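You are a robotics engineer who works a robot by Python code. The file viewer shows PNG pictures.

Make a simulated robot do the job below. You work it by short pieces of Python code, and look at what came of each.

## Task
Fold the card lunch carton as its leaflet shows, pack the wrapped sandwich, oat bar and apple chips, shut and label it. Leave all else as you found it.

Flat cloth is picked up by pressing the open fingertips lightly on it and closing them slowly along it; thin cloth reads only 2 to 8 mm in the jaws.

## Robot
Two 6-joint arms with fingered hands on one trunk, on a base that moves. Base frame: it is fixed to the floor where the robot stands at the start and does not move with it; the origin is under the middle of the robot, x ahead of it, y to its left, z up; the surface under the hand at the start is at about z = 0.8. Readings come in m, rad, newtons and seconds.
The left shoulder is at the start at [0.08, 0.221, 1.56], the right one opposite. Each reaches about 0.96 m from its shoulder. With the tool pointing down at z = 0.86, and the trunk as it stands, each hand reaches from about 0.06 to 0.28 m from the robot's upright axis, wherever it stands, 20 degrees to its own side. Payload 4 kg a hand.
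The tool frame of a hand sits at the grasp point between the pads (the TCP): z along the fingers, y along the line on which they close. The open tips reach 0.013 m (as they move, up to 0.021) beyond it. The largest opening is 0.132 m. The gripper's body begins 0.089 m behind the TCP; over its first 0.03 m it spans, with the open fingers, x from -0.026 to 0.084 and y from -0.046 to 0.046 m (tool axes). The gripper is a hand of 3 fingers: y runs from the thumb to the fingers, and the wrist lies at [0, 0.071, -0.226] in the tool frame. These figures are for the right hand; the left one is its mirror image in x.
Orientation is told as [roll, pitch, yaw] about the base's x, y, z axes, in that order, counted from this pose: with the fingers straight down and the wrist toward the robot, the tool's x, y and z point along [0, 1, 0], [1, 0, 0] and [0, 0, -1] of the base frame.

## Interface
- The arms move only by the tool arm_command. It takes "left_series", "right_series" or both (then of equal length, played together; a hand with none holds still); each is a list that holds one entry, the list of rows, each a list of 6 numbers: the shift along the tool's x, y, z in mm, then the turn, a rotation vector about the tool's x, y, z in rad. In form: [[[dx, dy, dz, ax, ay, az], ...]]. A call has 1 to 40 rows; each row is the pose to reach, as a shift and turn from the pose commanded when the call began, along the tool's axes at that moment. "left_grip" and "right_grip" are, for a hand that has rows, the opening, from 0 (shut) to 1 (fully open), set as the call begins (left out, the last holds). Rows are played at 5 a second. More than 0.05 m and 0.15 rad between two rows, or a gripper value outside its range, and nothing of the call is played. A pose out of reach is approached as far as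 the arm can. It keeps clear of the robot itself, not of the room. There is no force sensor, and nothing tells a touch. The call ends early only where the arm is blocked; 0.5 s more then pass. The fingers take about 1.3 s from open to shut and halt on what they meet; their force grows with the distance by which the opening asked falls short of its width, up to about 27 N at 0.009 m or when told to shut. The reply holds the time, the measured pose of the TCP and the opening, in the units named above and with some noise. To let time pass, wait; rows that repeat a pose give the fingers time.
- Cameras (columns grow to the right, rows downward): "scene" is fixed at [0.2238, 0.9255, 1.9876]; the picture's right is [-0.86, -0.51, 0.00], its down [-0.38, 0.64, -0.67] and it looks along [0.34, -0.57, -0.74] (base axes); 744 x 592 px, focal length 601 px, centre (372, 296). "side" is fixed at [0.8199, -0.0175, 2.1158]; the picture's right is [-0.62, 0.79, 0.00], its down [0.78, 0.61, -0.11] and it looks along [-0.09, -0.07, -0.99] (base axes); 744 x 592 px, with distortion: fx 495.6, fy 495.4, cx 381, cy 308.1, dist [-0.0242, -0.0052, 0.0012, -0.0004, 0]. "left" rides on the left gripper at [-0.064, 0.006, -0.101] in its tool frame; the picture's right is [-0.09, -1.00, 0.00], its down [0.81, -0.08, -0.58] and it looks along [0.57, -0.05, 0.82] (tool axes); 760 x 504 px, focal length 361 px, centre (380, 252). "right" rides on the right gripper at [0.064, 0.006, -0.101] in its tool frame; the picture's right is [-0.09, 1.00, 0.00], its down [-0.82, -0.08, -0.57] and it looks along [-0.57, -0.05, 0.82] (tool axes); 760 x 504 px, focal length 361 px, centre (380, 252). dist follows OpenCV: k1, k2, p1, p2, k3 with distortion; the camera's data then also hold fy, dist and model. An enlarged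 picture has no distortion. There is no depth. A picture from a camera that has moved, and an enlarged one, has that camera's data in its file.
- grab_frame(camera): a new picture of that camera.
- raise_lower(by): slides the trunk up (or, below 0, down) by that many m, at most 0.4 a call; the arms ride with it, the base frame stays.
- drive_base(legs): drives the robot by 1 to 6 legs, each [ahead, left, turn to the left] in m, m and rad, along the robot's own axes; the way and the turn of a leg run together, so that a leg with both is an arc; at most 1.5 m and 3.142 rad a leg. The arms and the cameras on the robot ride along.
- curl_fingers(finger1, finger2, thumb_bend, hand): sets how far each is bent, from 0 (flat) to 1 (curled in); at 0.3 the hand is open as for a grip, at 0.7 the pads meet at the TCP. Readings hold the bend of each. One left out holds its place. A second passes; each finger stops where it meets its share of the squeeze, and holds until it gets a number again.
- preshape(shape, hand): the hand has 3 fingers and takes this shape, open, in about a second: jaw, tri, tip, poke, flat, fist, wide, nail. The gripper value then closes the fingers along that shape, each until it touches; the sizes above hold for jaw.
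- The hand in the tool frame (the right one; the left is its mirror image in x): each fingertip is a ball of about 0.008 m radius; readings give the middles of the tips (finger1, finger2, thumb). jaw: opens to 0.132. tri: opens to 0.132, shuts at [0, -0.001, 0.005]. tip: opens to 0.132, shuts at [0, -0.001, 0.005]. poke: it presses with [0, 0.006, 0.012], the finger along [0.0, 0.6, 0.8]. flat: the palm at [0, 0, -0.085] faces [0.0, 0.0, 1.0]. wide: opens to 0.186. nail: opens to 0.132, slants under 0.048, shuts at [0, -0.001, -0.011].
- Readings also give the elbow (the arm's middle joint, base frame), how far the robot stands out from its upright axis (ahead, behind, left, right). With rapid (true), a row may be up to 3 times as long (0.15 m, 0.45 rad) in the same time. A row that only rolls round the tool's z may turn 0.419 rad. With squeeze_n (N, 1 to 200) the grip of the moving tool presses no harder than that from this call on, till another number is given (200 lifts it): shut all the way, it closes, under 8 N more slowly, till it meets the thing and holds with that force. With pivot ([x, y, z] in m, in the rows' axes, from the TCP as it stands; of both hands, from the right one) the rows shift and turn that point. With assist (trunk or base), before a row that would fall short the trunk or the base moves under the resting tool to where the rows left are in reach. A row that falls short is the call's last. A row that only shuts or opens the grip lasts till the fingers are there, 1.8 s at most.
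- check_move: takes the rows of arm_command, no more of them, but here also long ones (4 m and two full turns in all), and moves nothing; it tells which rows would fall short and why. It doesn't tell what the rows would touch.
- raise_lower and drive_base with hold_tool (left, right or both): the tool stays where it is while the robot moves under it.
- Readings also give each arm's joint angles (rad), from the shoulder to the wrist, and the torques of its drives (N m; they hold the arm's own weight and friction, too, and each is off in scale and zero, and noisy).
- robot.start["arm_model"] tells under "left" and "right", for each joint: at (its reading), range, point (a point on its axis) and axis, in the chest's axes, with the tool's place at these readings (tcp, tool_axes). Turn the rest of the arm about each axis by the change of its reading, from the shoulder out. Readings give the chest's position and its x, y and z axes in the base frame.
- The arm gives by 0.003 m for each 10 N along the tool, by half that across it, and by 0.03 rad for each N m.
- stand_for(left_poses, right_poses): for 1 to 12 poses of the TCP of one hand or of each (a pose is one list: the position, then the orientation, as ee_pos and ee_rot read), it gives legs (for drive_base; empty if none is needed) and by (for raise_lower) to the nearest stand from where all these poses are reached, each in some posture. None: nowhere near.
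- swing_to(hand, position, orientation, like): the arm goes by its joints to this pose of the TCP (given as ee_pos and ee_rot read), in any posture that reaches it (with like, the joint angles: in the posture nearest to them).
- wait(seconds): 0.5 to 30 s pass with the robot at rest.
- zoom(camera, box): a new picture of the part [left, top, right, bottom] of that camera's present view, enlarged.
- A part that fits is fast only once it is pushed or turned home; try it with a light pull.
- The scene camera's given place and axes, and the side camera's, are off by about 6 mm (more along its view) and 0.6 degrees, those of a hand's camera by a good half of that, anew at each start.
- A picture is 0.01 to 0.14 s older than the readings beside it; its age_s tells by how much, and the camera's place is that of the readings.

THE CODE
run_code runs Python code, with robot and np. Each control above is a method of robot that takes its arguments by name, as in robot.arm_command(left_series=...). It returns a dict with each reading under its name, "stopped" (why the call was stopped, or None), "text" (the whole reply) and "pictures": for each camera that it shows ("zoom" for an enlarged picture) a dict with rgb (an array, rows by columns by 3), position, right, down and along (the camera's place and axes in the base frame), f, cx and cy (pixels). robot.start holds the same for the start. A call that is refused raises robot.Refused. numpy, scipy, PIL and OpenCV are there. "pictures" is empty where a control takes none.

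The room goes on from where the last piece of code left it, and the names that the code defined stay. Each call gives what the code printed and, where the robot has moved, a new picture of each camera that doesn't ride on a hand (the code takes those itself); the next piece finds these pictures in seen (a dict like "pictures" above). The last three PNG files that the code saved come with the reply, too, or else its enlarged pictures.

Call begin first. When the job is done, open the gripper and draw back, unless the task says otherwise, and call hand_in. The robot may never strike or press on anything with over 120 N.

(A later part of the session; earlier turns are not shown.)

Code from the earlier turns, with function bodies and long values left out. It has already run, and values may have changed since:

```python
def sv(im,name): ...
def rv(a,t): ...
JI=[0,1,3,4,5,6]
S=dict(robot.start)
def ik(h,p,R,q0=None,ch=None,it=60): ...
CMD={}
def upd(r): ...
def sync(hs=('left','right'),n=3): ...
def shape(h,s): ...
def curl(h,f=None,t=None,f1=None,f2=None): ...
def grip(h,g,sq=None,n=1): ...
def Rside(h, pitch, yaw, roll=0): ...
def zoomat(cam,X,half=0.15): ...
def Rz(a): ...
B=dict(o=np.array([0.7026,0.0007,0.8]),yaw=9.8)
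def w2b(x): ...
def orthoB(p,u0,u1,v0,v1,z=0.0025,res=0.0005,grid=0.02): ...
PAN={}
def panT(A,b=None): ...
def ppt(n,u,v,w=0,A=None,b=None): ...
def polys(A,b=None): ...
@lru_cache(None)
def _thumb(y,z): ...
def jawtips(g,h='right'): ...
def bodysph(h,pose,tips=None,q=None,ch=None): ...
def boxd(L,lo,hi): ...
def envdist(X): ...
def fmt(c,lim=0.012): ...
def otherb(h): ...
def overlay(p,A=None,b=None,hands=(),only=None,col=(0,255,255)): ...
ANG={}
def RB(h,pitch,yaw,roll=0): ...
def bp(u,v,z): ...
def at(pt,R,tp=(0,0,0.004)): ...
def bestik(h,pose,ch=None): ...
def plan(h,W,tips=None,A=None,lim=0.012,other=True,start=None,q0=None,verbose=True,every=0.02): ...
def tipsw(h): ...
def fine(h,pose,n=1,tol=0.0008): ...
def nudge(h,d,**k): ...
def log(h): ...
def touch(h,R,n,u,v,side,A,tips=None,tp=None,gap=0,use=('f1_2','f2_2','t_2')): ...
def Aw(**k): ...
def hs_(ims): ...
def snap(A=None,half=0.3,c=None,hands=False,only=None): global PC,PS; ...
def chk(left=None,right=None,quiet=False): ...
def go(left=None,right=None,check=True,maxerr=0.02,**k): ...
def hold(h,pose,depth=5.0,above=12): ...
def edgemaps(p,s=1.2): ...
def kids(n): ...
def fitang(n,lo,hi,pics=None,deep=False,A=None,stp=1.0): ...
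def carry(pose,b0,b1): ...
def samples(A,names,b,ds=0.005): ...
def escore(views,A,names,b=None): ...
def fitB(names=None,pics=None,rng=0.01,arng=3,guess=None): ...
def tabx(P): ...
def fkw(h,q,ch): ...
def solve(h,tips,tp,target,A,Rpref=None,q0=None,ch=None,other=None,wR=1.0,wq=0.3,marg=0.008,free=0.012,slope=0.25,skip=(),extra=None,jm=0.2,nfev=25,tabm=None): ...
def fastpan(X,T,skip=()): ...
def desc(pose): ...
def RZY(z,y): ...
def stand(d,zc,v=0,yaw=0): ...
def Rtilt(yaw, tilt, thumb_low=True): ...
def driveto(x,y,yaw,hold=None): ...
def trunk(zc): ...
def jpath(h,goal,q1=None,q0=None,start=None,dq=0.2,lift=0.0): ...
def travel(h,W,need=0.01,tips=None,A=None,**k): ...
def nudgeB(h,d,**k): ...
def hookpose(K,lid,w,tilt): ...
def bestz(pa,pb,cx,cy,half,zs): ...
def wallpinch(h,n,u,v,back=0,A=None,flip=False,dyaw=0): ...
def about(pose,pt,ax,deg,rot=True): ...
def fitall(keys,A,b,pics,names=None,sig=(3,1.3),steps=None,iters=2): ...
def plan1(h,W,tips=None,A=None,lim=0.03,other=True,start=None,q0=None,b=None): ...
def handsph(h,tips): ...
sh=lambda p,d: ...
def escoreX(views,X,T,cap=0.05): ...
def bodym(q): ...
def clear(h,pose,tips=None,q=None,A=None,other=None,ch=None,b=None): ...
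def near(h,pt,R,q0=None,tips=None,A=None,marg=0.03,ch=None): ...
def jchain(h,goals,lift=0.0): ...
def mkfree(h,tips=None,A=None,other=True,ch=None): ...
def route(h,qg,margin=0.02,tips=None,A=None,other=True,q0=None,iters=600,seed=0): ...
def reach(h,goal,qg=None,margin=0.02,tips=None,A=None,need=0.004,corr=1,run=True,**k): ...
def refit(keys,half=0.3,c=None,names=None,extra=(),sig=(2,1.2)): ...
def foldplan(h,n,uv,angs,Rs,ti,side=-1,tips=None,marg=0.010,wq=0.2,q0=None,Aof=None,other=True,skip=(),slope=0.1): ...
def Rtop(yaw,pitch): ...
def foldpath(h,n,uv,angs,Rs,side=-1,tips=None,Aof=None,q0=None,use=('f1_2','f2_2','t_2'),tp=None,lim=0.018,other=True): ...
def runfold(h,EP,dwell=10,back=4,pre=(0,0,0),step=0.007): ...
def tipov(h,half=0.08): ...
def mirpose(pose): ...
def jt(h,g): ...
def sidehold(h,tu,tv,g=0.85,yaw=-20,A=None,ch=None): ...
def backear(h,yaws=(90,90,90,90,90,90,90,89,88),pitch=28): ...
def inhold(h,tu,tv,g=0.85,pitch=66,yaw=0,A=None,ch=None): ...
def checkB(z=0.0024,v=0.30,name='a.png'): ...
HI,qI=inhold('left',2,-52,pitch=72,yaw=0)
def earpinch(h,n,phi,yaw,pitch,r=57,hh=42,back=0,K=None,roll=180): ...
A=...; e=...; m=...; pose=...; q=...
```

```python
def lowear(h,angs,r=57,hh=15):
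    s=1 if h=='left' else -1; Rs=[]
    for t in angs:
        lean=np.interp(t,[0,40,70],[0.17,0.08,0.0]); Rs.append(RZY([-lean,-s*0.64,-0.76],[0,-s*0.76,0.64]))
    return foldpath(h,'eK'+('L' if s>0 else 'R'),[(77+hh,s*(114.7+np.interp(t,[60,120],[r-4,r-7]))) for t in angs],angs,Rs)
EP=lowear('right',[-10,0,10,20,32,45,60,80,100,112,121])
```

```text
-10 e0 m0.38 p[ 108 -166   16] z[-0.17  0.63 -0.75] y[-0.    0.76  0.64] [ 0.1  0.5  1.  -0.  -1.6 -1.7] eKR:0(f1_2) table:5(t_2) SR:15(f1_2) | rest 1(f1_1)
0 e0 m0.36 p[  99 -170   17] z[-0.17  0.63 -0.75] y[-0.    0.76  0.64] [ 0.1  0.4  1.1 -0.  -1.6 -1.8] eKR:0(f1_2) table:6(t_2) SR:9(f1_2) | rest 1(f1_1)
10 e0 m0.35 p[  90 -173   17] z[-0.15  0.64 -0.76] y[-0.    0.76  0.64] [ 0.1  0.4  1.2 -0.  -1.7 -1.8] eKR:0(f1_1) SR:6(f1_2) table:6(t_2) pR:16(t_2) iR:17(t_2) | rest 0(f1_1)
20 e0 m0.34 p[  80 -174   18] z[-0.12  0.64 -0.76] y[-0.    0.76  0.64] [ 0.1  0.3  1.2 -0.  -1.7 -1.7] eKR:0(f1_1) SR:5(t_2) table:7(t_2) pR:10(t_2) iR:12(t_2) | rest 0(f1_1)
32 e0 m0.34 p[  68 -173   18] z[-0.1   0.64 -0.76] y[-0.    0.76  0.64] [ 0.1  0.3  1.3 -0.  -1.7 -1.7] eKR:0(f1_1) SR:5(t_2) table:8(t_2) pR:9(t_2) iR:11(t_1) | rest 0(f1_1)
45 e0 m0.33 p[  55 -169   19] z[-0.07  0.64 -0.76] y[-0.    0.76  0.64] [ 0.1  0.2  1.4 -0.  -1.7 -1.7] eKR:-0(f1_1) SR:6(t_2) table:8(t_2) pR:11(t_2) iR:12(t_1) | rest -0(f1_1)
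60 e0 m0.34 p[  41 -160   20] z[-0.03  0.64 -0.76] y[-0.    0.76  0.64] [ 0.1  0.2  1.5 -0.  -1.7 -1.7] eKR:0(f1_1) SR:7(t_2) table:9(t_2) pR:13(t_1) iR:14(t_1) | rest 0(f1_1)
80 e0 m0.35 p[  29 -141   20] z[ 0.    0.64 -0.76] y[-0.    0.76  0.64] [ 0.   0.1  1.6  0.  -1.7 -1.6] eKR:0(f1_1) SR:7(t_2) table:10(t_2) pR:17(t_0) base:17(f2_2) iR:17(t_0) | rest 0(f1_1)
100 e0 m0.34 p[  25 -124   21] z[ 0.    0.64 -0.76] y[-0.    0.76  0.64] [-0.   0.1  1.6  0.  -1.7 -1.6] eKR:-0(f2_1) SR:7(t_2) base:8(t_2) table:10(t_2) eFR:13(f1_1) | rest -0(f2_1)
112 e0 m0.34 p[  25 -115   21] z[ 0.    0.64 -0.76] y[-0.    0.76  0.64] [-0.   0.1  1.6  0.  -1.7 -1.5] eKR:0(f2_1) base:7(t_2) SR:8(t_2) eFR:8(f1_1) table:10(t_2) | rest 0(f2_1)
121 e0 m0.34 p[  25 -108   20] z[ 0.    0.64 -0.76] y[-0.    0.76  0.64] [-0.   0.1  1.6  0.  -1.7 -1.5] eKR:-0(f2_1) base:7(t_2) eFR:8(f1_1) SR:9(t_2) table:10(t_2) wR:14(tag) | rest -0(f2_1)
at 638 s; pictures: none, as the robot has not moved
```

```python
def lowear(h,angs,r=57,hh=14):
    s=1 if h=='left' else -1; Rs=[]
    for t in angs:
        lean=np.interp(t,[0,20,45,70,100,120],[0.34,0.32,0.22,0.08,0.0,-0.05]); pit=np.radians(np.interp(t,[20,80],[48,36])); Rs.append(RZY([-lean,-s*np.cos(pit),-np.sin(pit)],[0,-s*np.sin(pit),np.cos(pit)]))
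    return foldpath(h,'eK'+('L' if s>0 else 'R'),[(77+np.interp(t,[45,80],[hh,27]),s*(114.7+np.interp(t,[60,120],[r-4,r-7]))) for t in angs],angs,Rs)
EP=lowear('right',[-10,0,10,20,32,45,60,80,100,112,121])
reach('right',sh(EP[0][0],[5,-30,15]),EP[0][2]); go(right=EP[0][0],step=0.01,quiet=True); fine('right',EP[0][0])
ims=[]
for i in(2,3):
    go(right=[EP[i-1][0],EP[i][0]],step=0.004); snap(False,c=bp(40,-110,60),half=0.2)
    K=fitang('K',80,105,A={**ANG,'eKR':EP[i][1]['eKR']},deep=True,stp=0.5); e=fitang('eKR',-5,40,A=Aw(K=K)); ims.append(hs_([overlay(PS,Aw(K=K,eKR=e)),overlay(PC,Aw(K=K,eKR=e))]))
    if K>92: break
sv(np.vstack(ims),'s.png')
```

```text
-10 e0 m0.40 p[ 109 -166   15] z[-0.32  0.63 -0.7 ] y[0.   0.74 0.67] [ 0.1  0.6  0.7 -0.  -1.6 -1.9] eKR:-0(f1_2) table:3(f2_2) SR:15(f1_2) | rest 4(f1_1)
0 e0 m0.37 p[  99 -170   15] z[-0.32  0.63 -0.7 ] y[0.   0.74 0.67] [ 0.1  0.6  0.8 -0.  -1.6 -1.9] eKR:0(f1_2) table:4(f2_2) SR:9(f1_2) | rest 4(f1_1)
10 e0 m0.34 p[  89 -173   16] z[-0.31  0.64 -0.71] y[0.   0.74 0.67] [ 0.1  0.5  0.9 -0.  -1.7 -1.9] eKR:0(f1_2) table:4(f2_2) SR:7(f1_2) pR:16(t_2) iR:17(t_2) | rest 3(f1_1)
20 e0 m0.31 p[  79 -174   17] z[-0.3   0.64 -0.71] y[-0.    0.74  0.67] [ 0.1  0.5  1.  -0.  -1.7 -1.9] eKR:-0(f1_2) SR:4(t_2) table:5(f2_2) pR:9(t_2) iR:10(t_1) | rest 2(f1_1)
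32 e0 m0.30 p[  66 -172   17] z[-0.26  0.68 -0.69] y[0.   0.71 0.7 ] [ 0.1  0.4  1.1  0.  -1.7 -1.9] eKR:-0(f1_2) SR:4(f2_2) table:6(f2_2) pR:7(t_2) iR:7(t_1) | rest 1(f1_1)
45 e0 m0.30 p[  52 -167   18] z[-0.21  0.71 -0.67] y[0.   0.68 0.73] [ 0.1  0.3  1.2  0.1 -1.7 -1.8] eKR:0(f1_2) SR:5(t_2) iR:6(t_0) pR:6(t_1) table:7(t_2) | rest 1(f1_1)
60 e0 m0.31 p[  40 -156   24] z[-0.13  0.76 -0.64] y[-0.    0.64  0.77] [ 0.1  0.2  1.3  0.2 -1.7 -1.8] eKR:-0(f1_2) iR:10(t_0) pR:11(t_1) SR:11(t_1) table:12(t_0) | rest 1(f1_1)
80 e0 m0.34 p[  29 -137   32] z[-0.05  0.81 -0.59] y[-0.    0.59  0.81] [ 0.1  0.1  1.4  0.2 -1.7 -1.7] eKR:-0(f1_2) SR:14(t_0) pR:14(t_0) iR:15(t_0) table:16(t_0) | rest 3(f1_1)
100 e0 m0.37 p[  26 -122   32] z[ 0.    0.81 -0.59] y[-0.    0.59  0.81] [ 0.1  0.1  1.5  0.2 -1.6 -1.7] eKR:0(f2_2) SR:14(t_0) eFR:14(f1_2) table:16(t_0) | rest 4(f2_1)
112 e0 m0.40 p[  26 -113   32] z[ 0.03  0.81 -0.59] y[-0.    0.59  0.81] [ 0.1  0.1  1.5  0.2 -1.6 -1.6] eKR:-0(f2_2) eFR:10(f1_2) SR:14(t_0) table:16(t_0) | rest 4(f2_1)
121 e0 m0.41 p[  27 -106   32] z[ 0.05  0.81 -0.59] y[-0.    0.59  0.81] [ 0.1  0.1  1.5  0.2 -1.6 -1.6] eKR:0(f2_2) eFR:10(f1_1) SR:14(t_0) table:16(t_0) | rest 4(f2_1)
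r e0 m0.30 dq0.05 [ 0.1  0.6  0.8 -0.  -1.6 -1.9] eKR:15(f1_2) table:18(f2_2) SR:30(f1_2)
right p [ 0.6987 -0.1992  0.8295] rpy [ 18.7 -42.   76.4] err mm [ 0.3  0.6 -0.5] deg [-0.  -0.   0.2] w 0.0001 jaw q [ 0.13  0.6   0.81 -0.02 -1.66 -1.91]
right p [ 0.7007 -0.1697  0.8143] rpy [ 18.7 -41.9  76.4] err mm [0. 0. 0.] deg [0. 0. 0.] w 0.0001 jaw q [ 0.08  0.59  0.78 -0.01 -1.62 -1.86]
right p [ 0.6817 -0.1697  0.8172] rpy [ 18.6 -42.   76. ] err mm [1.5 2.2 1.2] deg [0.1 0.3 0. ] w 0.0001 jaw q [ 0.09  0.51  0.93 -0.01 -1.68 -1.86]
K = 88.0 score 13.53 next 8.08
eKR = 8.0 score 2.19 next 1.39
right p [ 0.6708 -0.1694  0.8155] rpy [ 17.8 -41.9  76. ] err mm [ 1.2  0.6 -1. ] deg [-0.1  0.  -0.2] w 0.0001 jaw q [ 0.09  0.46  1.01 -0.01 -1.71 -1.86]
K = 90.0 score 13.60 next 7.26
eKR = 19.0 score 1.82 next 1.40
at 652 s; pictures: scene, side, s.png
```

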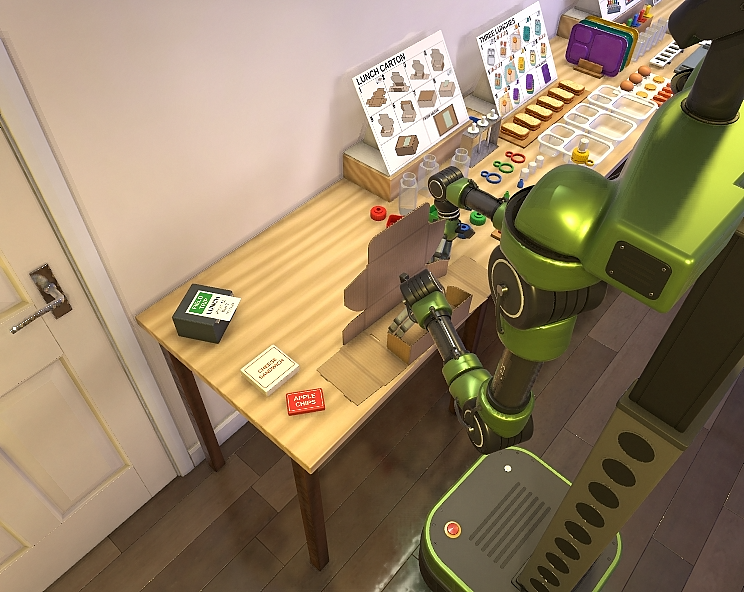

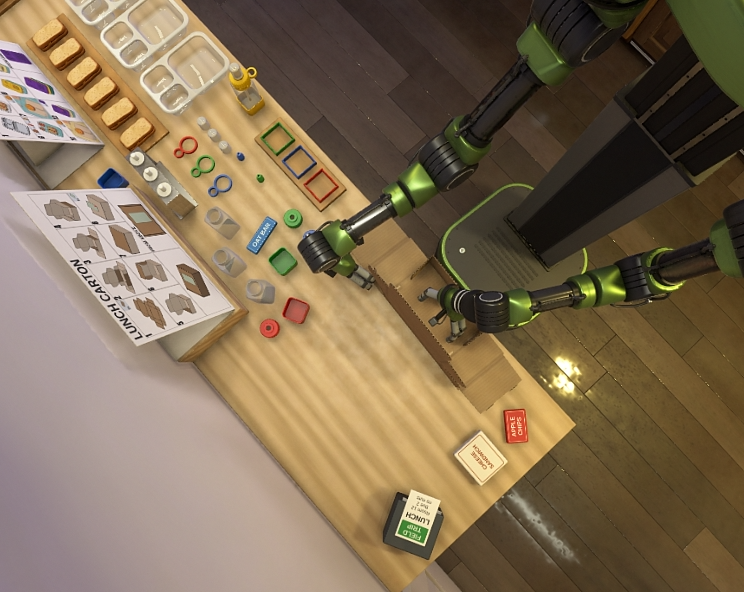

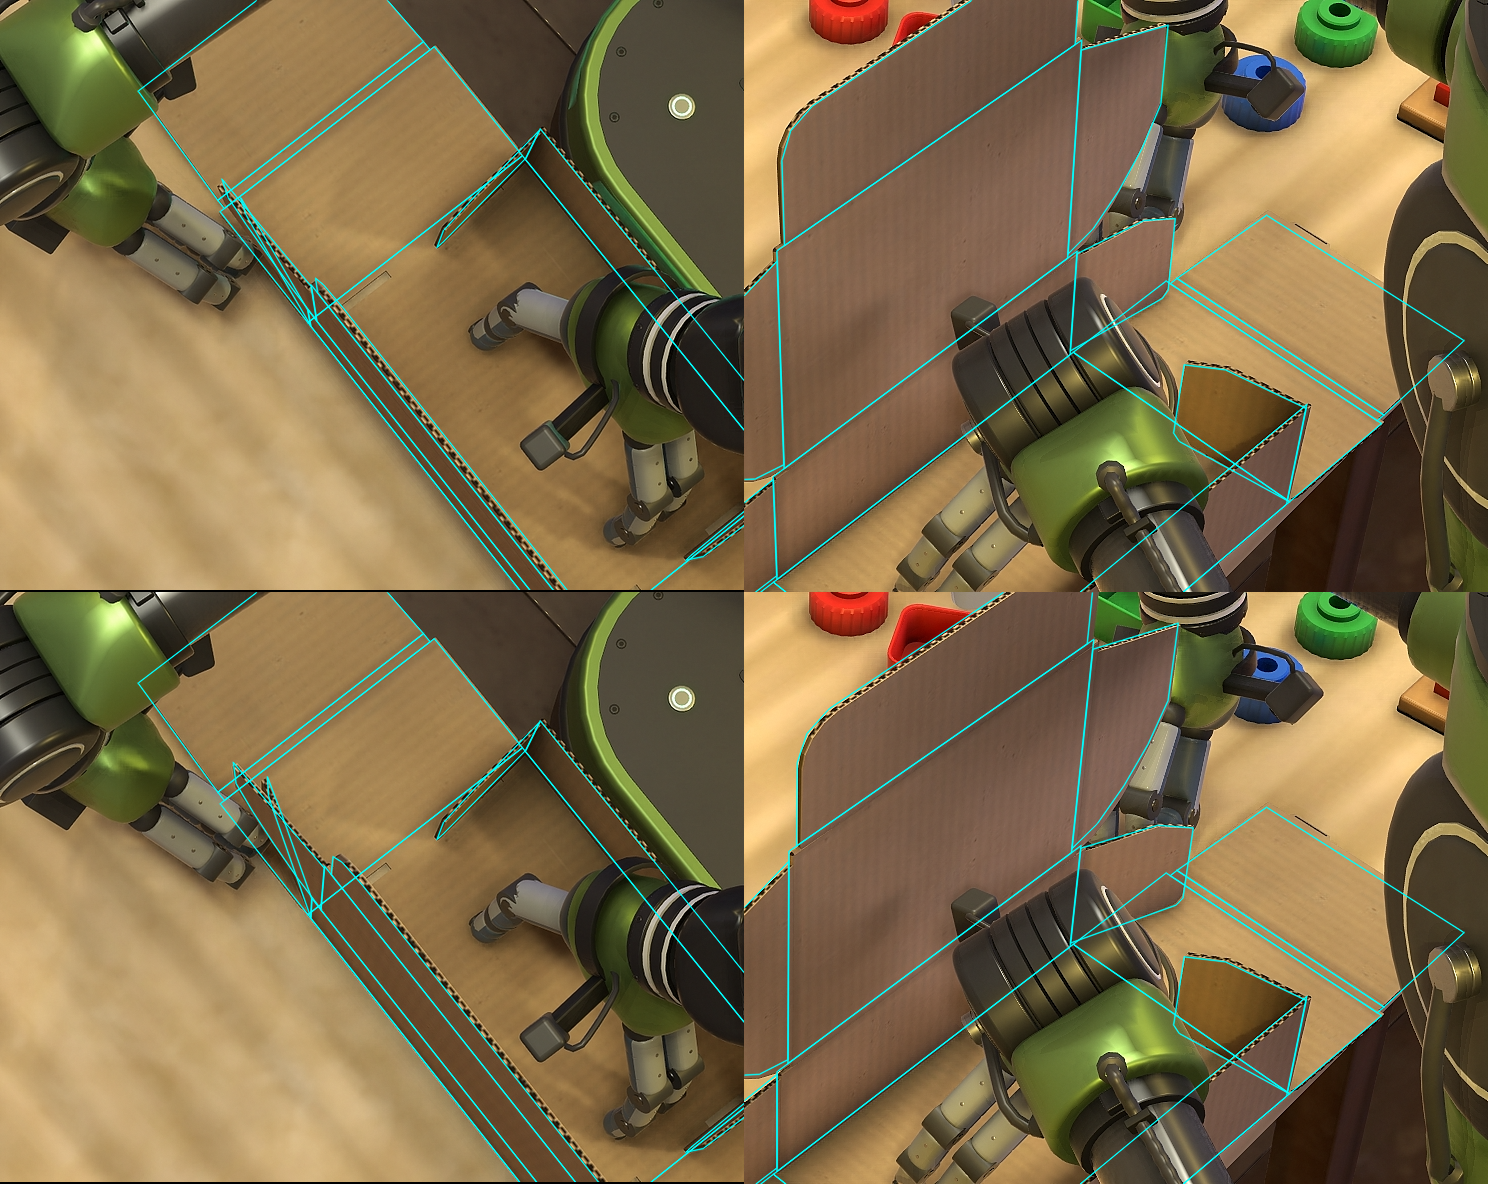

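```python
import inspect
print(ANG, B)
print([round(a[1]['eKR'],1) if isinstance(a[1],dict) else a[1] for a in EP])
snap()
```

```text
{'F': 89.77842797664127, 'K': 87, 'lid': 0.0, 'wR': 0.0, 'wL': 0.0, 'tuck': 0.0, 'eFL': 89.08481014759485, 'eFR': 97.42033441041653, 'eKR': 0.0} {'o': array([0.63460387, 0.01755052, 0.8       ]), 'yaw': -13.759862921375603}
[-10, 0, 10, 20, 32, 45, 60, 80, 100, 112, 121]
at 654 s; pictures: s.png
```

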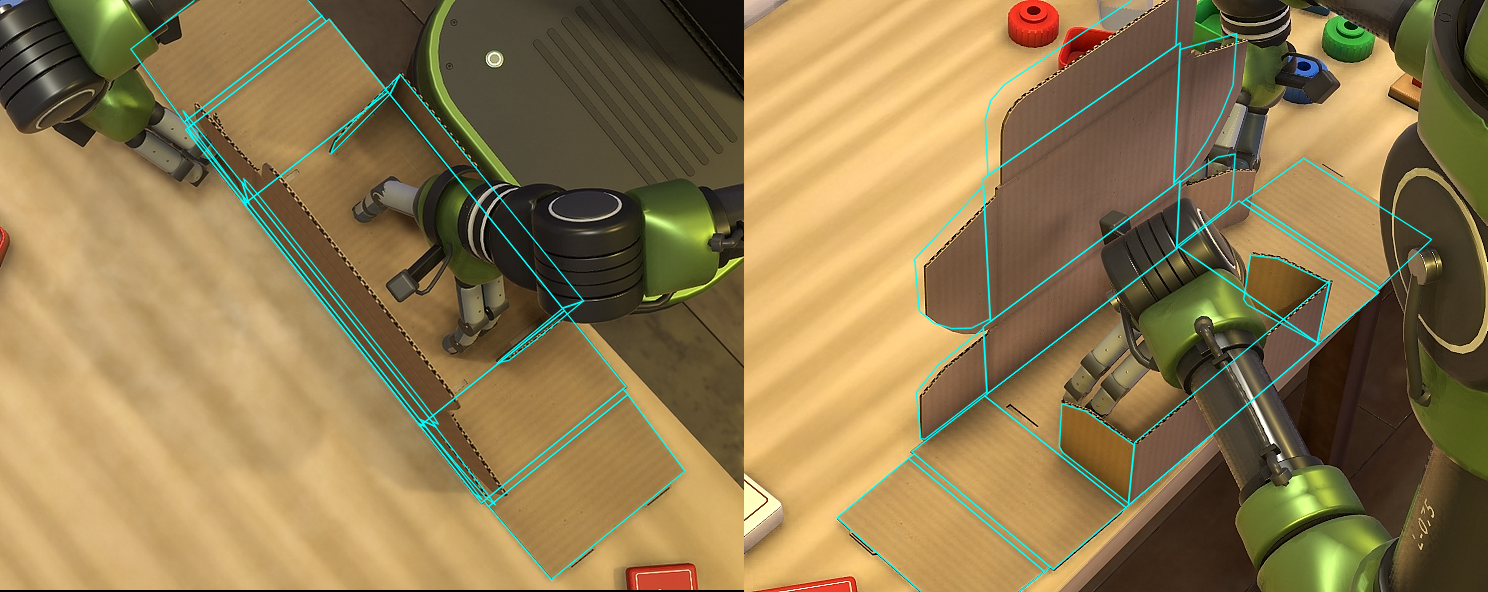

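```python
print([(np.round(w2b(a[0][0]),0) if True else 0) for a in EP])
go(right=[a[0] for a in EP[4:7]],step=0.005)
ANG['K']=90
snap(Aw(eKR=60))
print(fitang('K',80,110,deep=True,A=Aw(eKR=60)))
```

```text
[array([ 0., -0.,  0.]), array([ 0., -0.,  0.]), array([ 0., -0.,  0.]), array([ 0., -0.,  0.]), array([ 0., -0.,  0.]), array([ 0., -0.,  0.]), array([ 0., -0.,  0.]), array([ 0., -0.,  0.]), array([ 0., -0.,  0.]), array([ 0., -0.,  0.]), array([ 0., -0.,  0.])]
right p [ 0.6386 -0.142   0.8245] rpy [  8.1 -50.   75.9] err mm [2.7 1.7 0.7] deg [ 0.1  0.2 -0.1] w 0.0001 jaw q [ 0.14  0.22  1.36  0.15 -1.71 -1.79]
K = 91.0 score 20.25 next 10.93
91.0
at 658 s; pictures: scene, side, s.png
```

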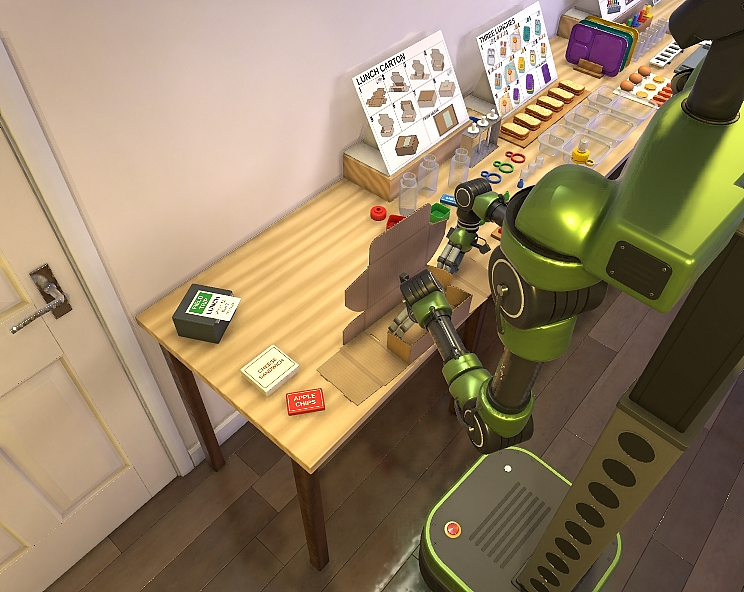

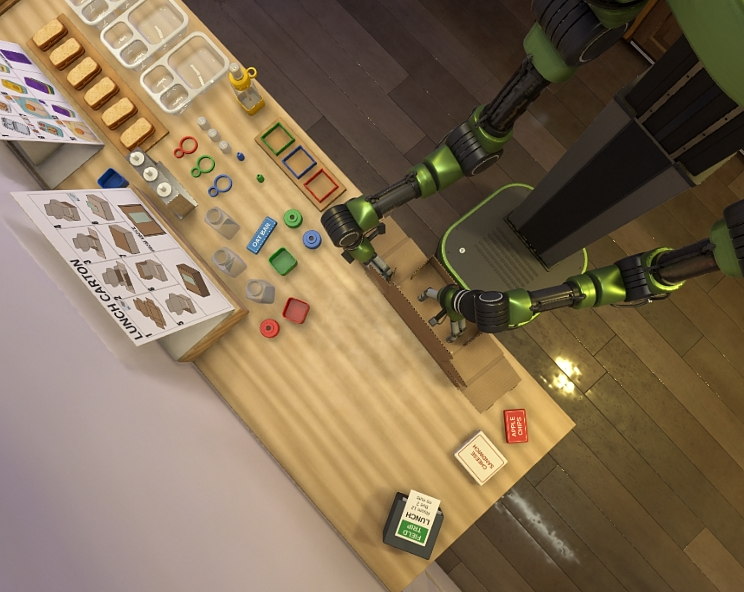

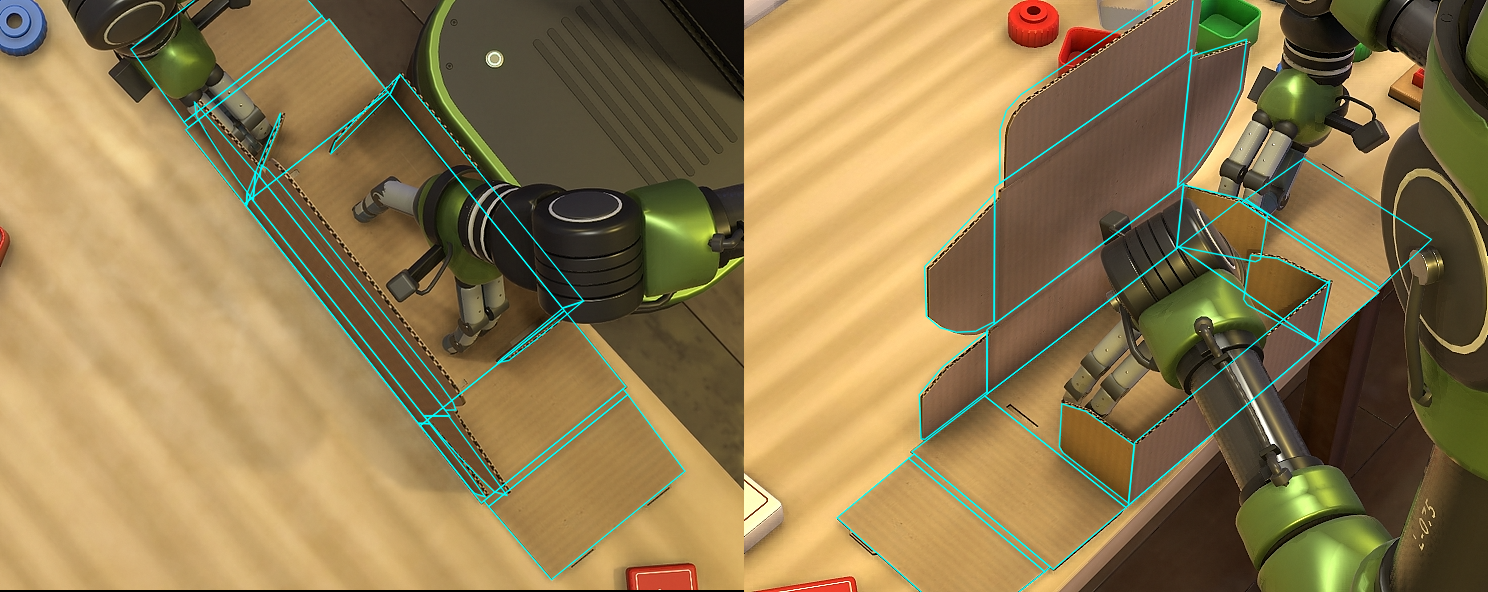

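```python
go(right=[a[0] for a in EP[7:]],step=0.005)
snap(Aw(eKR=121)); print(fitang('eKR',90,135,A=Aw(eKR=121)))
upd(robot.wait(seconds=9))
go(right=[a[0] for a in EP[6:-1]][::-1],step=0.008)
snap(Aw(eKR=90)); print(fitang('K',80,110,deep=True,A=Aw(eKR=90))); print(fitang('eKR',70,125,A=Aw(eKR=90)))
```

```text
right p [ 0.6359 -0.0922  0.831 ] rpy [ -2.2 -54.   75.9] err mm [ 0.3 -0.2 -0.7] deg [0.1 0.4 0.2] w 0.0001 jaw q [ 0.08  0.06  1.56  0.24 -1.6  -1.6 ]
eKR = 108.0 score 1.72 next 1.65
108.0
right p [ 0.6373 -0.143   0.8243] rpy [  8.1 -50.1  76. ] err mm [1.4 0.7 0.5] deg [ 0.2  0.2 -0. ] w 0.0001 jaw q [ 0.15  0.22  1.35  0.16 -1.7  -1.8 ]
K = 91.0 score 20.73 next 11.01
91.0
eKR = 111.0 score 1.87 next 1.50
111.0
at 675 s; pictures: scene, side, s.png
```

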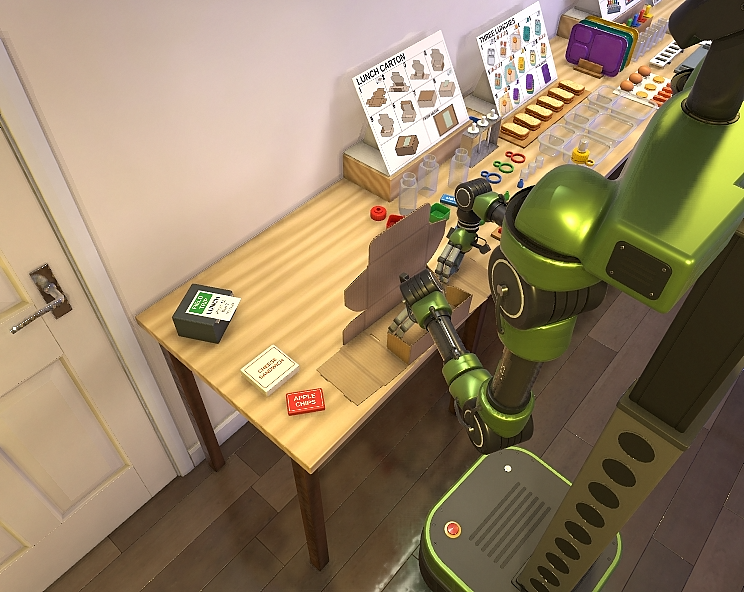

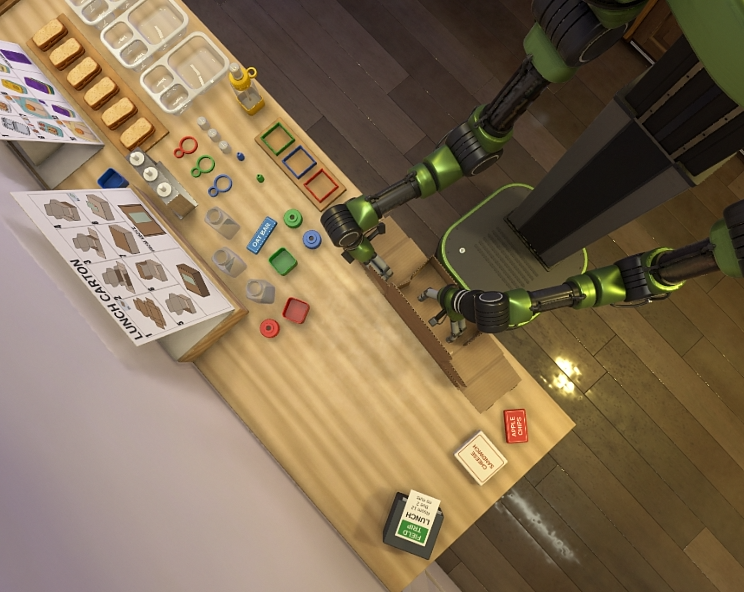

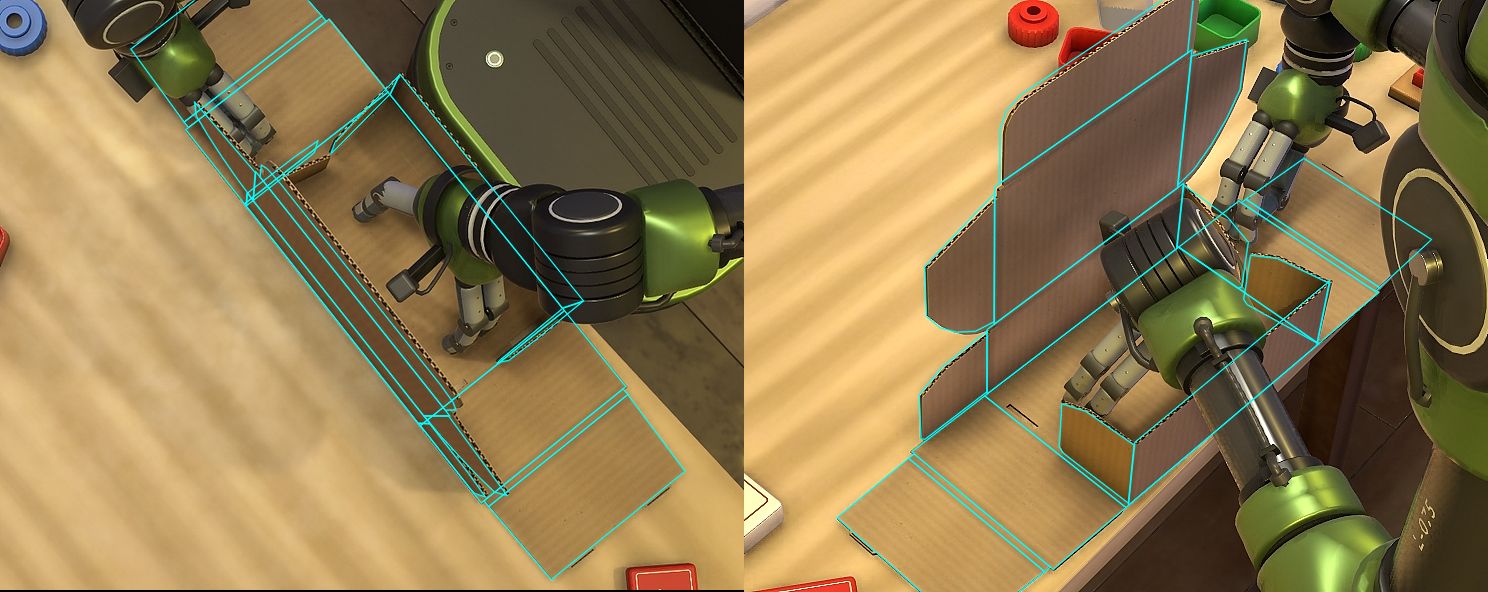

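```python
ANG['K']=91
ANG['eKR']=101
snap(half=0.12,c=bp(0,-115,40))
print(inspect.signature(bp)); print(bp(0,-115,40))
```

```text
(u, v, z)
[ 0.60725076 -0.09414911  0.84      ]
at 677 s; pictures: s.png
```

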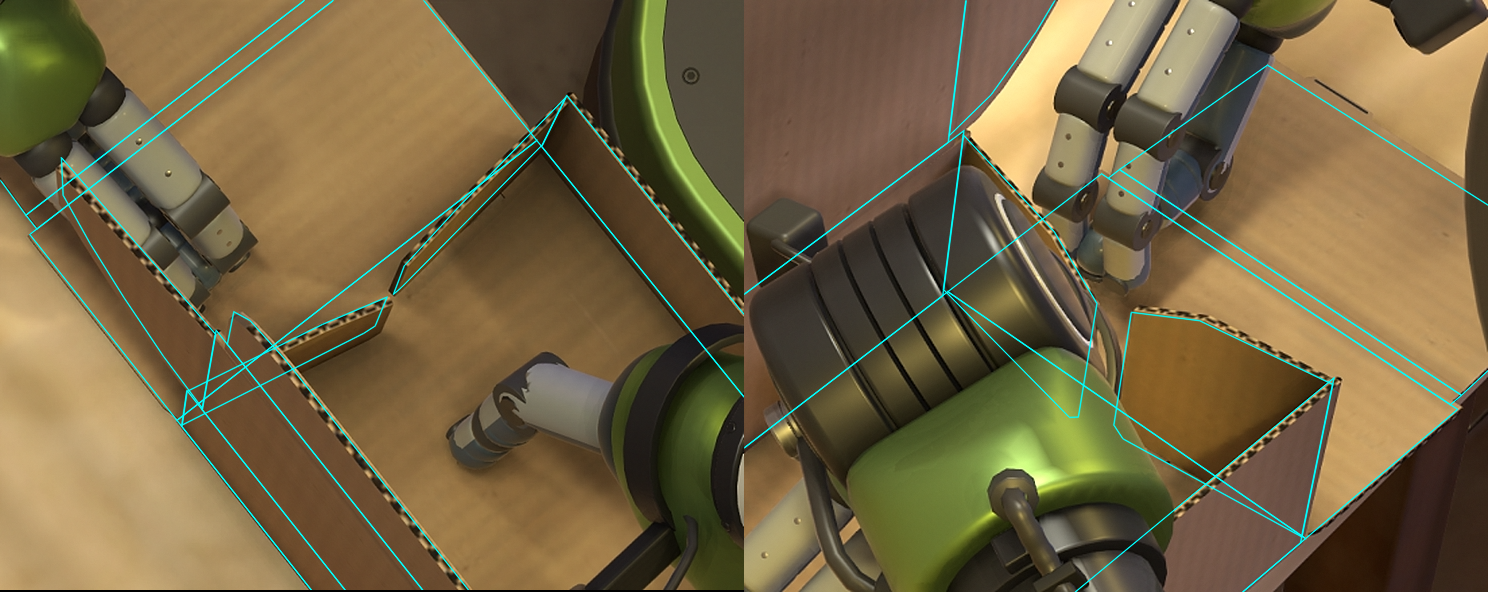

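```python
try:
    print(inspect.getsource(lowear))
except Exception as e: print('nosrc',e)
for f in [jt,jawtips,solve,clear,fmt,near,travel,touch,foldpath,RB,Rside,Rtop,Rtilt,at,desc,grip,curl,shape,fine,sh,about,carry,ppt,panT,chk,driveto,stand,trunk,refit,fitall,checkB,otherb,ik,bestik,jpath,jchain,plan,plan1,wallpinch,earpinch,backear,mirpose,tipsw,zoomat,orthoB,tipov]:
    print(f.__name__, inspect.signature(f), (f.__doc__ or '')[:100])
print(jt('right',0.4)); print(RB('right',70,0,0)); print(PAN.keys()); print(PAN['eKR']); print(PAN['iR']); print(PAN['SR']);print(PAN['pR'])
```

```text
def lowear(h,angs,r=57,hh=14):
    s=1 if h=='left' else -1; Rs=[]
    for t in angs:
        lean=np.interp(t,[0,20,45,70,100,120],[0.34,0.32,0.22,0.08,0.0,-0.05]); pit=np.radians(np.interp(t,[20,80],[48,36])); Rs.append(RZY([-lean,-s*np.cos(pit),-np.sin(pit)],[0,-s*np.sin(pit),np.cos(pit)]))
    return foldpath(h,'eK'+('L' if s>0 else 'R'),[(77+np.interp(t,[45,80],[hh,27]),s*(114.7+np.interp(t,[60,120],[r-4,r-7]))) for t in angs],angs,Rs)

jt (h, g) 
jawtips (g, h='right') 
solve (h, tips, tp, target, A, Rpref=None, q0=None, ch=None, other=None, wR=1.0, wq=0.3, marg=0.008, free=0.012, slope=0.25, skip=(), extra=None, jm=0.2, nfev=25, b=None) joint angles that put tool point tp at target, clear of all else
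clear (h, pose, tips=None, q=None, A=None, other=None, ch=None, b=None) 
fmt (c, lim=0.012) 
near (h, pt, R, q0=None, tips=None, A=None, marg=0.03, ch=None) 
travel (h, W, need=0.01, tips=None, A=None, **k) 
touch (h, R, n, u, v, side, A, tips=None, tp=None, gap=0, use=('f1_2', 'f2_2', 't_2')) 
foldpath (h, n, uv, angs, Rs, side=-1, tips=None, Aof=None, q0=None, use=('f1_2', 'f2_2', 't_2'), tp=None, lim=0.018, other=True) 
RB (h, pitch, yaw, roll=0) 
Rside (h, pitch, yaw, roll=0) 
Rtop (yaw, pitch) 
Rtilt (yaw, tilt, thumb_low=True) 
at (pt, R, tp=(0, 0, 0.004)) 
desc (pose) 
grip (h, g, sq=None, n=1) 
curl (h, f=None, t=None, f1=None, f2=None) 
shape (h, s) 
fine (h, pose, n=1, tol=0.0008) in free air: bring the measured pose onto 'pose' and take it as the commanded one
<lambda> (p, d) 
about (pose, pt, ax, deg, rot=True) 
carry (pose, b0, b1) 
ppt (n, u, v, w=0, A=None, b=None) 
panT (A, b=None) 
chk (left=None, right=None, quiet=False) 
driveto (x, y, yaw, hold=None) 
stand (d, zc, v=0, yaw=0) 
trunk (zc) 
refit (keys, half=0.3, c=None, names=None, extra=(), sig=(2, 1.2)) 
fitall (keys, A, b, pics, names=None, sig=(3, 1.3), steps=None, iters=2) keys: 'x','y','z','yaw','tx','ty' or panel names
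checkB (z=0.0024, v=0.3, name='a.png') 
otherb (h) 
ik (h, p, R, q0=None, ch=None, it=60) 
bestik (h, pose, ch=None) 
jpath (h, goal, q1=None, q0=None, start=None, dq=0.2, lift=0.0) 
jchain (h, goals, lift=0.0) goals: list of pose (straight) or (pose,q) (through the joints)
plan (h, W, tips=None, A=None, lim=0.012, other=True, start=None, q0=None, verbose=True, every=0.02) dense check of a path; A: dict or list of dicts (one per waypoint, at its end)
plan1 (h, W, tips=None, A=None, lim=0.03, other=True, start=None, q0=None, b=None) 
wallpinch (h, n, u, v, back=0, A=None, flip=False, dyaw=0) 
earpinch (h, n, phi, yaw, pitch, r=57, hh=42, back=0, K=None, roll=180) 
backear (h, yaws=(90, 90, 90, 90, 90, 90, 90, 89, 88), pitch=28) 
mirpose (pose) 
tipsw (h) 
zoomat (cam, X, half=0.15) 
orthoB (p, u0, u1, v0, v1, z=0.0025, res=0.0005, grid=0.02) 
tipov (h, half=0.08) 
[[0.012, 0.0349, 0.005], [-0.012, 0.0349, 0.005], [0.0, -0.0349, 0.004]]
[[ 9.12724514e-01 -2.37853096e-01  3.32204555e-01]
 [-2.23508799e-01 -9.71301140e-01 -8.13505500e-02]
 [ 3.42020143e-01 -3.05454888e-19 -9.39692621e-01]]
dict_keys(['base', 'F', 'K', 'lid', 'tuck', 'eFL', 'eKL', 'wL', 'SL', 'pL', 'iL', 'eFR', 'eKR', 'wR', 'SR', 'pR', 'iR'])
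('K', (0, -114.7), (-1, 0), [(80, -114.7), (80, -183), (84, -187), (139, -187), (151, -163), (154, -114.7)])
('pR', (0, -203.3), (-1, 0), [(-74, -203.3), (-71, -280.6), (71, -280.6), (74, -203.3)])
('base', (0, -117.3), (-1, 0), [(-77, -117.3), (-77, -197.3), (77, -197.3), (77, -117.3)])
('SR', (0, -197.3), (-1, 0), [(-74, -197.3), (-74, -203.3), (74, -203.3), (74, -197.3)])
at 677 s; pictures: none, as the robot has not moved
```

```python
g=0.4; tips=jt('right',g)
for tilt in (15,25):
  for pit in (70,):
    R=rv(Rz(B['yaw'])@[1,0,0],np.radians(tilt))@RB('right',pit,0)
    for (u,v,z) in [(20,-85,90),(20,-85,48),(20,-106,48),(-20,-88,48),(-20,-106,48)]:
        pose=at(bp(u,v,z),R,tips[2]); q,e,m=bestik('right',pose)
        print(tilt,pit,(u,v,z),'e%.0f m%.2f'%(e*1000,m),np.round(q[JI],1),fmt(clear('right',pose,tips,q,None,otherb('right')),0.03))
print(Rz(B['yaw']).T@R)
```

```text
15 70 (20, -85, 90) e0 m0.52 [ 0.1 -0.1  1.9  1.  -1.5  1.5] wR:5(cam) eKR:17(t_2)
15 70 (20, -85, 48) e0 m0.59 [ 0.1 -0.1  1.8  1.  -1.4  1.4] wR:6(cam) eKR:9(t_2) SR:15(f2_2) table:17(f2_2) eFR:20(t_2) other:24(t_1)
15 70 (20, -106, 48) e0 m0.54 [ 0.1 -0.1  1.8  1.  -1.5  1.3] eKR:-8(t_2) wR:6(cam) eFR:9(t_2) SR:15(f2_2) table:17(f2_2) pR:25(f2_2) iR:29(f2_2)
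15 70 (-20, -88, 48) e0 m0.58 [ 0.1 -0.2  1.9  1.  -1.4  1.3] eFR:9(t_2) SR:15(f2_2) table:17(f2_2) eKR:19(t_2) other:21(t_2)
15 70 (-20, -106, 48) e0 m0.53 [ 0.2 -0.2  1.9  1.  -1.5  1.3] eFR:-8(t_2) SR:15(f2_2) eKR:16(t_2) table:17(f2_2) pR:25(f2_2) iR:29(f2_2)
25 70 (20, -85, 90) e0 m0.50 [ 0.2 -0.1  1.8 -2.   1.5 -1.8] wR:5(cam) eKR:17(t_2)
25 70 (20, -85, 48) e0 m0.55 [ 0.2 -0.1  1.7 -2.   1.5 -1.9] SR:3(f2_2) table:6(f2_2) eKR:6(t_2) wR:6(cam) eFR:17(t_2) base:22(f2_2) other:28(t_2) pR:29(f2_1)
25 70 (20, -106, 48) e0 m0.49 [ 0.2 -0.1  1.7 -2.   1.5 -1.9] eKR:-8(t_2) SR:3(f2_2) table:6(f2_2) eFR:10(t_2) wR:13(cam) pR:17(f2_2) iR:20(f2_1)
25 70 (-20, -88, 48) e0 m0.52 [ 0.2 -0.2  1.8 -2.   1.5 -1.9] SR:3(f2_2) table:6(f2_2) eFR:8(t_1) eKR:19(t_2) other:23(t_2) base:25(f2_2) pR:27(f2_1)
25 70 (-20, -106, 48) e0 m0.47 [ 0.3 -0.2  1.8 -2.   1.5 -1.9] eFR:-9(t_2) SR:3(f2_2) table:6(f2_2) eKR:16(t_2) pR:17(f2_2) iR:20(f2_1)
[[ 9.39692621e-01  2.02090905e-17  3.42020143e-01]
 [-1.44543958e-01 -9.06307787e-01  3.97131262e-01]
 [ 3.09975519e-01 -4.22618262e-01 -8.51650740e-01]]
at 677 s; pictures: none, as the robot has not moved
```

```python
R=rv(Rz(B['yaw'])@[1,0,0],np.radians(10))@RB('right',62,0)
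P=[at(bp(*x),R,tips[2]) for x in [(20,-86,105),(20,-86,46),(20,-105,46),(20,-87,46),(-20,-88,46),(-20,-105,46),(-20,-88,46),(-20,-88,105)]]
for p_ in P:
    q,e,m=bestik('right',p_); print('e%.0f m%.2f'%(e*1000,m),np.round(q[JI],1),fmt(clear('right',p_,tips,q,None,otherb('right')),0.02))
W=[sh(CMD['right'],(-45,-40,30))]
plan1('right',W)
go(right=W)
grip('right',0.4)
reach('right',P[0])
snap(hands=True)
```

```text
e0 m0.55 [ 0.  -0.2  2.   0.9 -1.4  1.4] 
e0 m0.71 [ 0.  -0.2  1.9  0.9 -1.3  1.3] eKR:8(t_2) SR:17(f2_2) other:18(t_1) eFR:18(t_2) table:19(f2_2)
e0 m0.69 [ 0.1 -0.2  1.9  0.9 -1.3  1.2] eKR:-10(t_2) eFR:7(t_1) SR:17(f2_2) table:19(f2_2)
e0 m0.71 [ 0.  -0.2  1.9  0.9 -1.3  1.3] eKR:7(t_2) SR:17(f2_2) eFR:18(t_2) other:19(t_1) table:19(f2_2)
e0 m0.62 [ 0.  -0.3  1.9  0.9 -1.3  1.3] eFR:9(t_2) SR:17(f2_2) eKR:19(t_2) table:19(f2_2) other:20(t_1)
e0 m0.63 [ 0.1 -0.3  1.9  0.9 -1.3  1.2] eFR:-7(t_2) eKR:16(t_2) SR:17(f2_2) table:19(f2_2)
e0 m0.62 [ 0.  -0.3  1.9  0.9 -1.3  1.3] eFR:9(t_2) SR:17(f2_2) eKR:19(t_2) table:19(f2_2) other:20(t_1)
e0 m0.46 [ 0.  -0.3  2.1  0.9 -1.4  1.4] 
r e0 m0.17 dq0.04 [ 0.3  0.1  1.6  0.1 -1.8 -1.9] iR:15(t_0) pR:16(t_1) SR:17(t_2) table:18(t_0) wR:29(f2_0)
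right p [ 0.5849 -0.1719  0.8549] rpy [  8.  -50.1  76. ] err mm [ 2.2 -0.   1.1] deg [ 0.2  0.1 -0.1] w 0.0001 jaw q [ 0.26  0.12  1.58  0.14 -1.84 -1.88]
right grip 0.4 [[0.0115, 0.0344, 0.0047], [-0.0115, 0.034, 0.0051], [-0.0007, -0.0349, 0.0043]] [0.54, 0.54, 0.54] 0.0521 None
r e0 m0.19 dq0.09 [ 0.  -0.2  2.   0.9 -1.4  1.4] iR:15(t_2) table:18(t_2) wR:21(f1_2) pR:22(t_2) eFR:23(t_2) eKR:23(t_2) SR:27(t_2)
right p [ 0.6227 -0.1023  0.9009] rpy [  27.9   10.1 -103.8] err mm [-0.7  2.  -1.5] deg [ 0.2  0.1 -0. ] w 0.0521 jaw q [ 0.04 -0.22  2.03  0.89 -1.37  1.42]
at 693 s; pictures: scene, side, s.png
```

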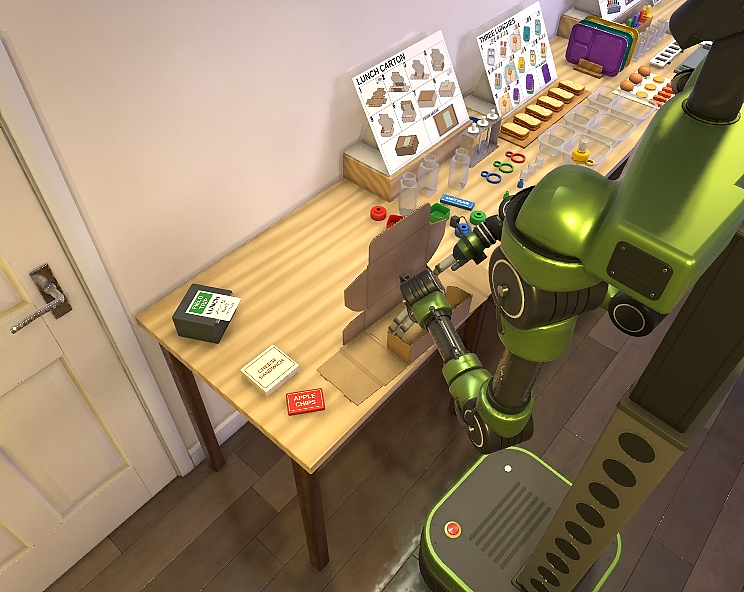

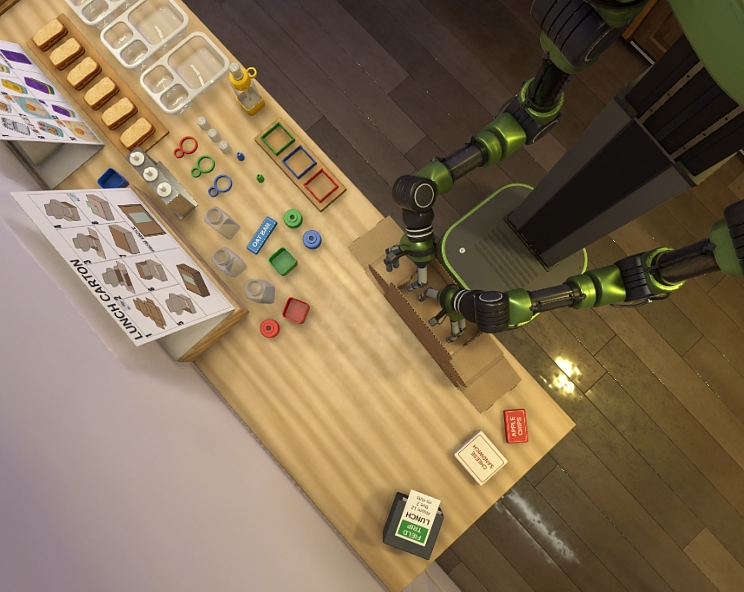

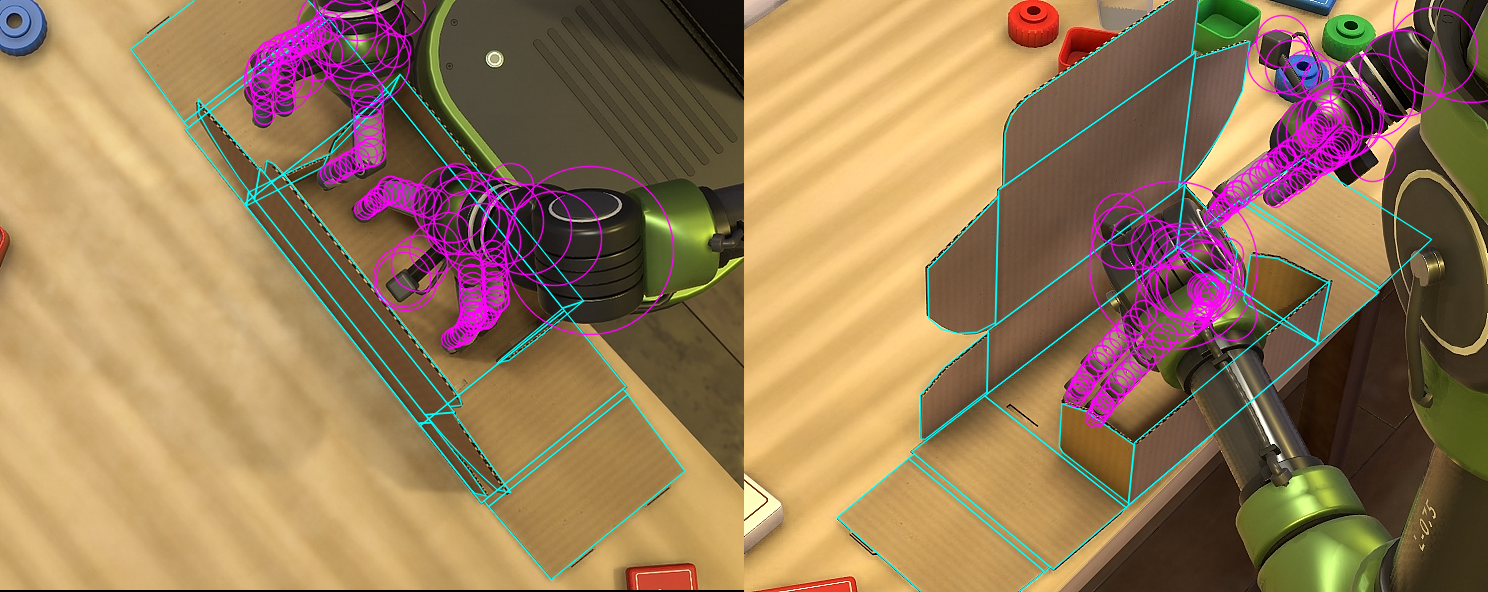

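```python
fine('right',P[0],2)
go(right=P[1],step=0.01,quiet=True)
go(right=P[2],step=0.005); upd(robot.wait(seconds=1))
go(right=P[3:6],step=0.006); upd(robot.wait(seconds=1))
go(right=P[6:],step=0.01)
go(right=sh(CMD['right'],(-30,-90,30)))
ANG['eKR']=91;ANG['eFR']=91
snap(half=0.12,c=bp(0,-115,40))
```

```text
right p [ 0.6235 -0.1029  0.9046] rpy [  27.8   10.1 -103.7] err mm [0.1 1.4 2.2] deg [0.2 0.1 0.1] w 0.0521 jaw q [ 0.03 -0.21  2.03  0.89 -1.38  1.43]
right p [ 0.6188 -0.122   0.8458] rpy [  27.8   10.1 -103.7] err mm [-0.1  0.7  2.4] deg [0.2 0.1 0.1] w 0.0522 jaw q [ 0.1  -0.22  1.86  0.94 -1.32  1.25]
right p [ 0.5812 -0.1134  0.8447] rpy [  27.8   10.4 -103.9] err mm [ 1.1 -0.2  1.3] deg [ 0.5  0.  -0.1] w 0.0522 jaw q [ 0.12 -0.32  1.95  0.95 -1.32  1.22]
right p [ 0.5849 -0.0976  0.9048] rpy [  28.    10.2 -103.8] err mm [ 0.8 -0.9  2.4] deg [ 0.2 -0.   0. ] w 0.0522 jaw q [ 0.04 -0.32  2.12  0.9  -1.38  1.41]
right p [ 0.5333 -0.1778  0.9365] rpy [  27.9   10.2 -103.6] err mm [-0.3 -0.8  4.1] deg [0.2 0.  0.1] w 0.0522 jaw q [ 0.42 -0.33  2.22  1.   -1.72  1.27]
at 706 s; pictures: scene, side, s.png
```

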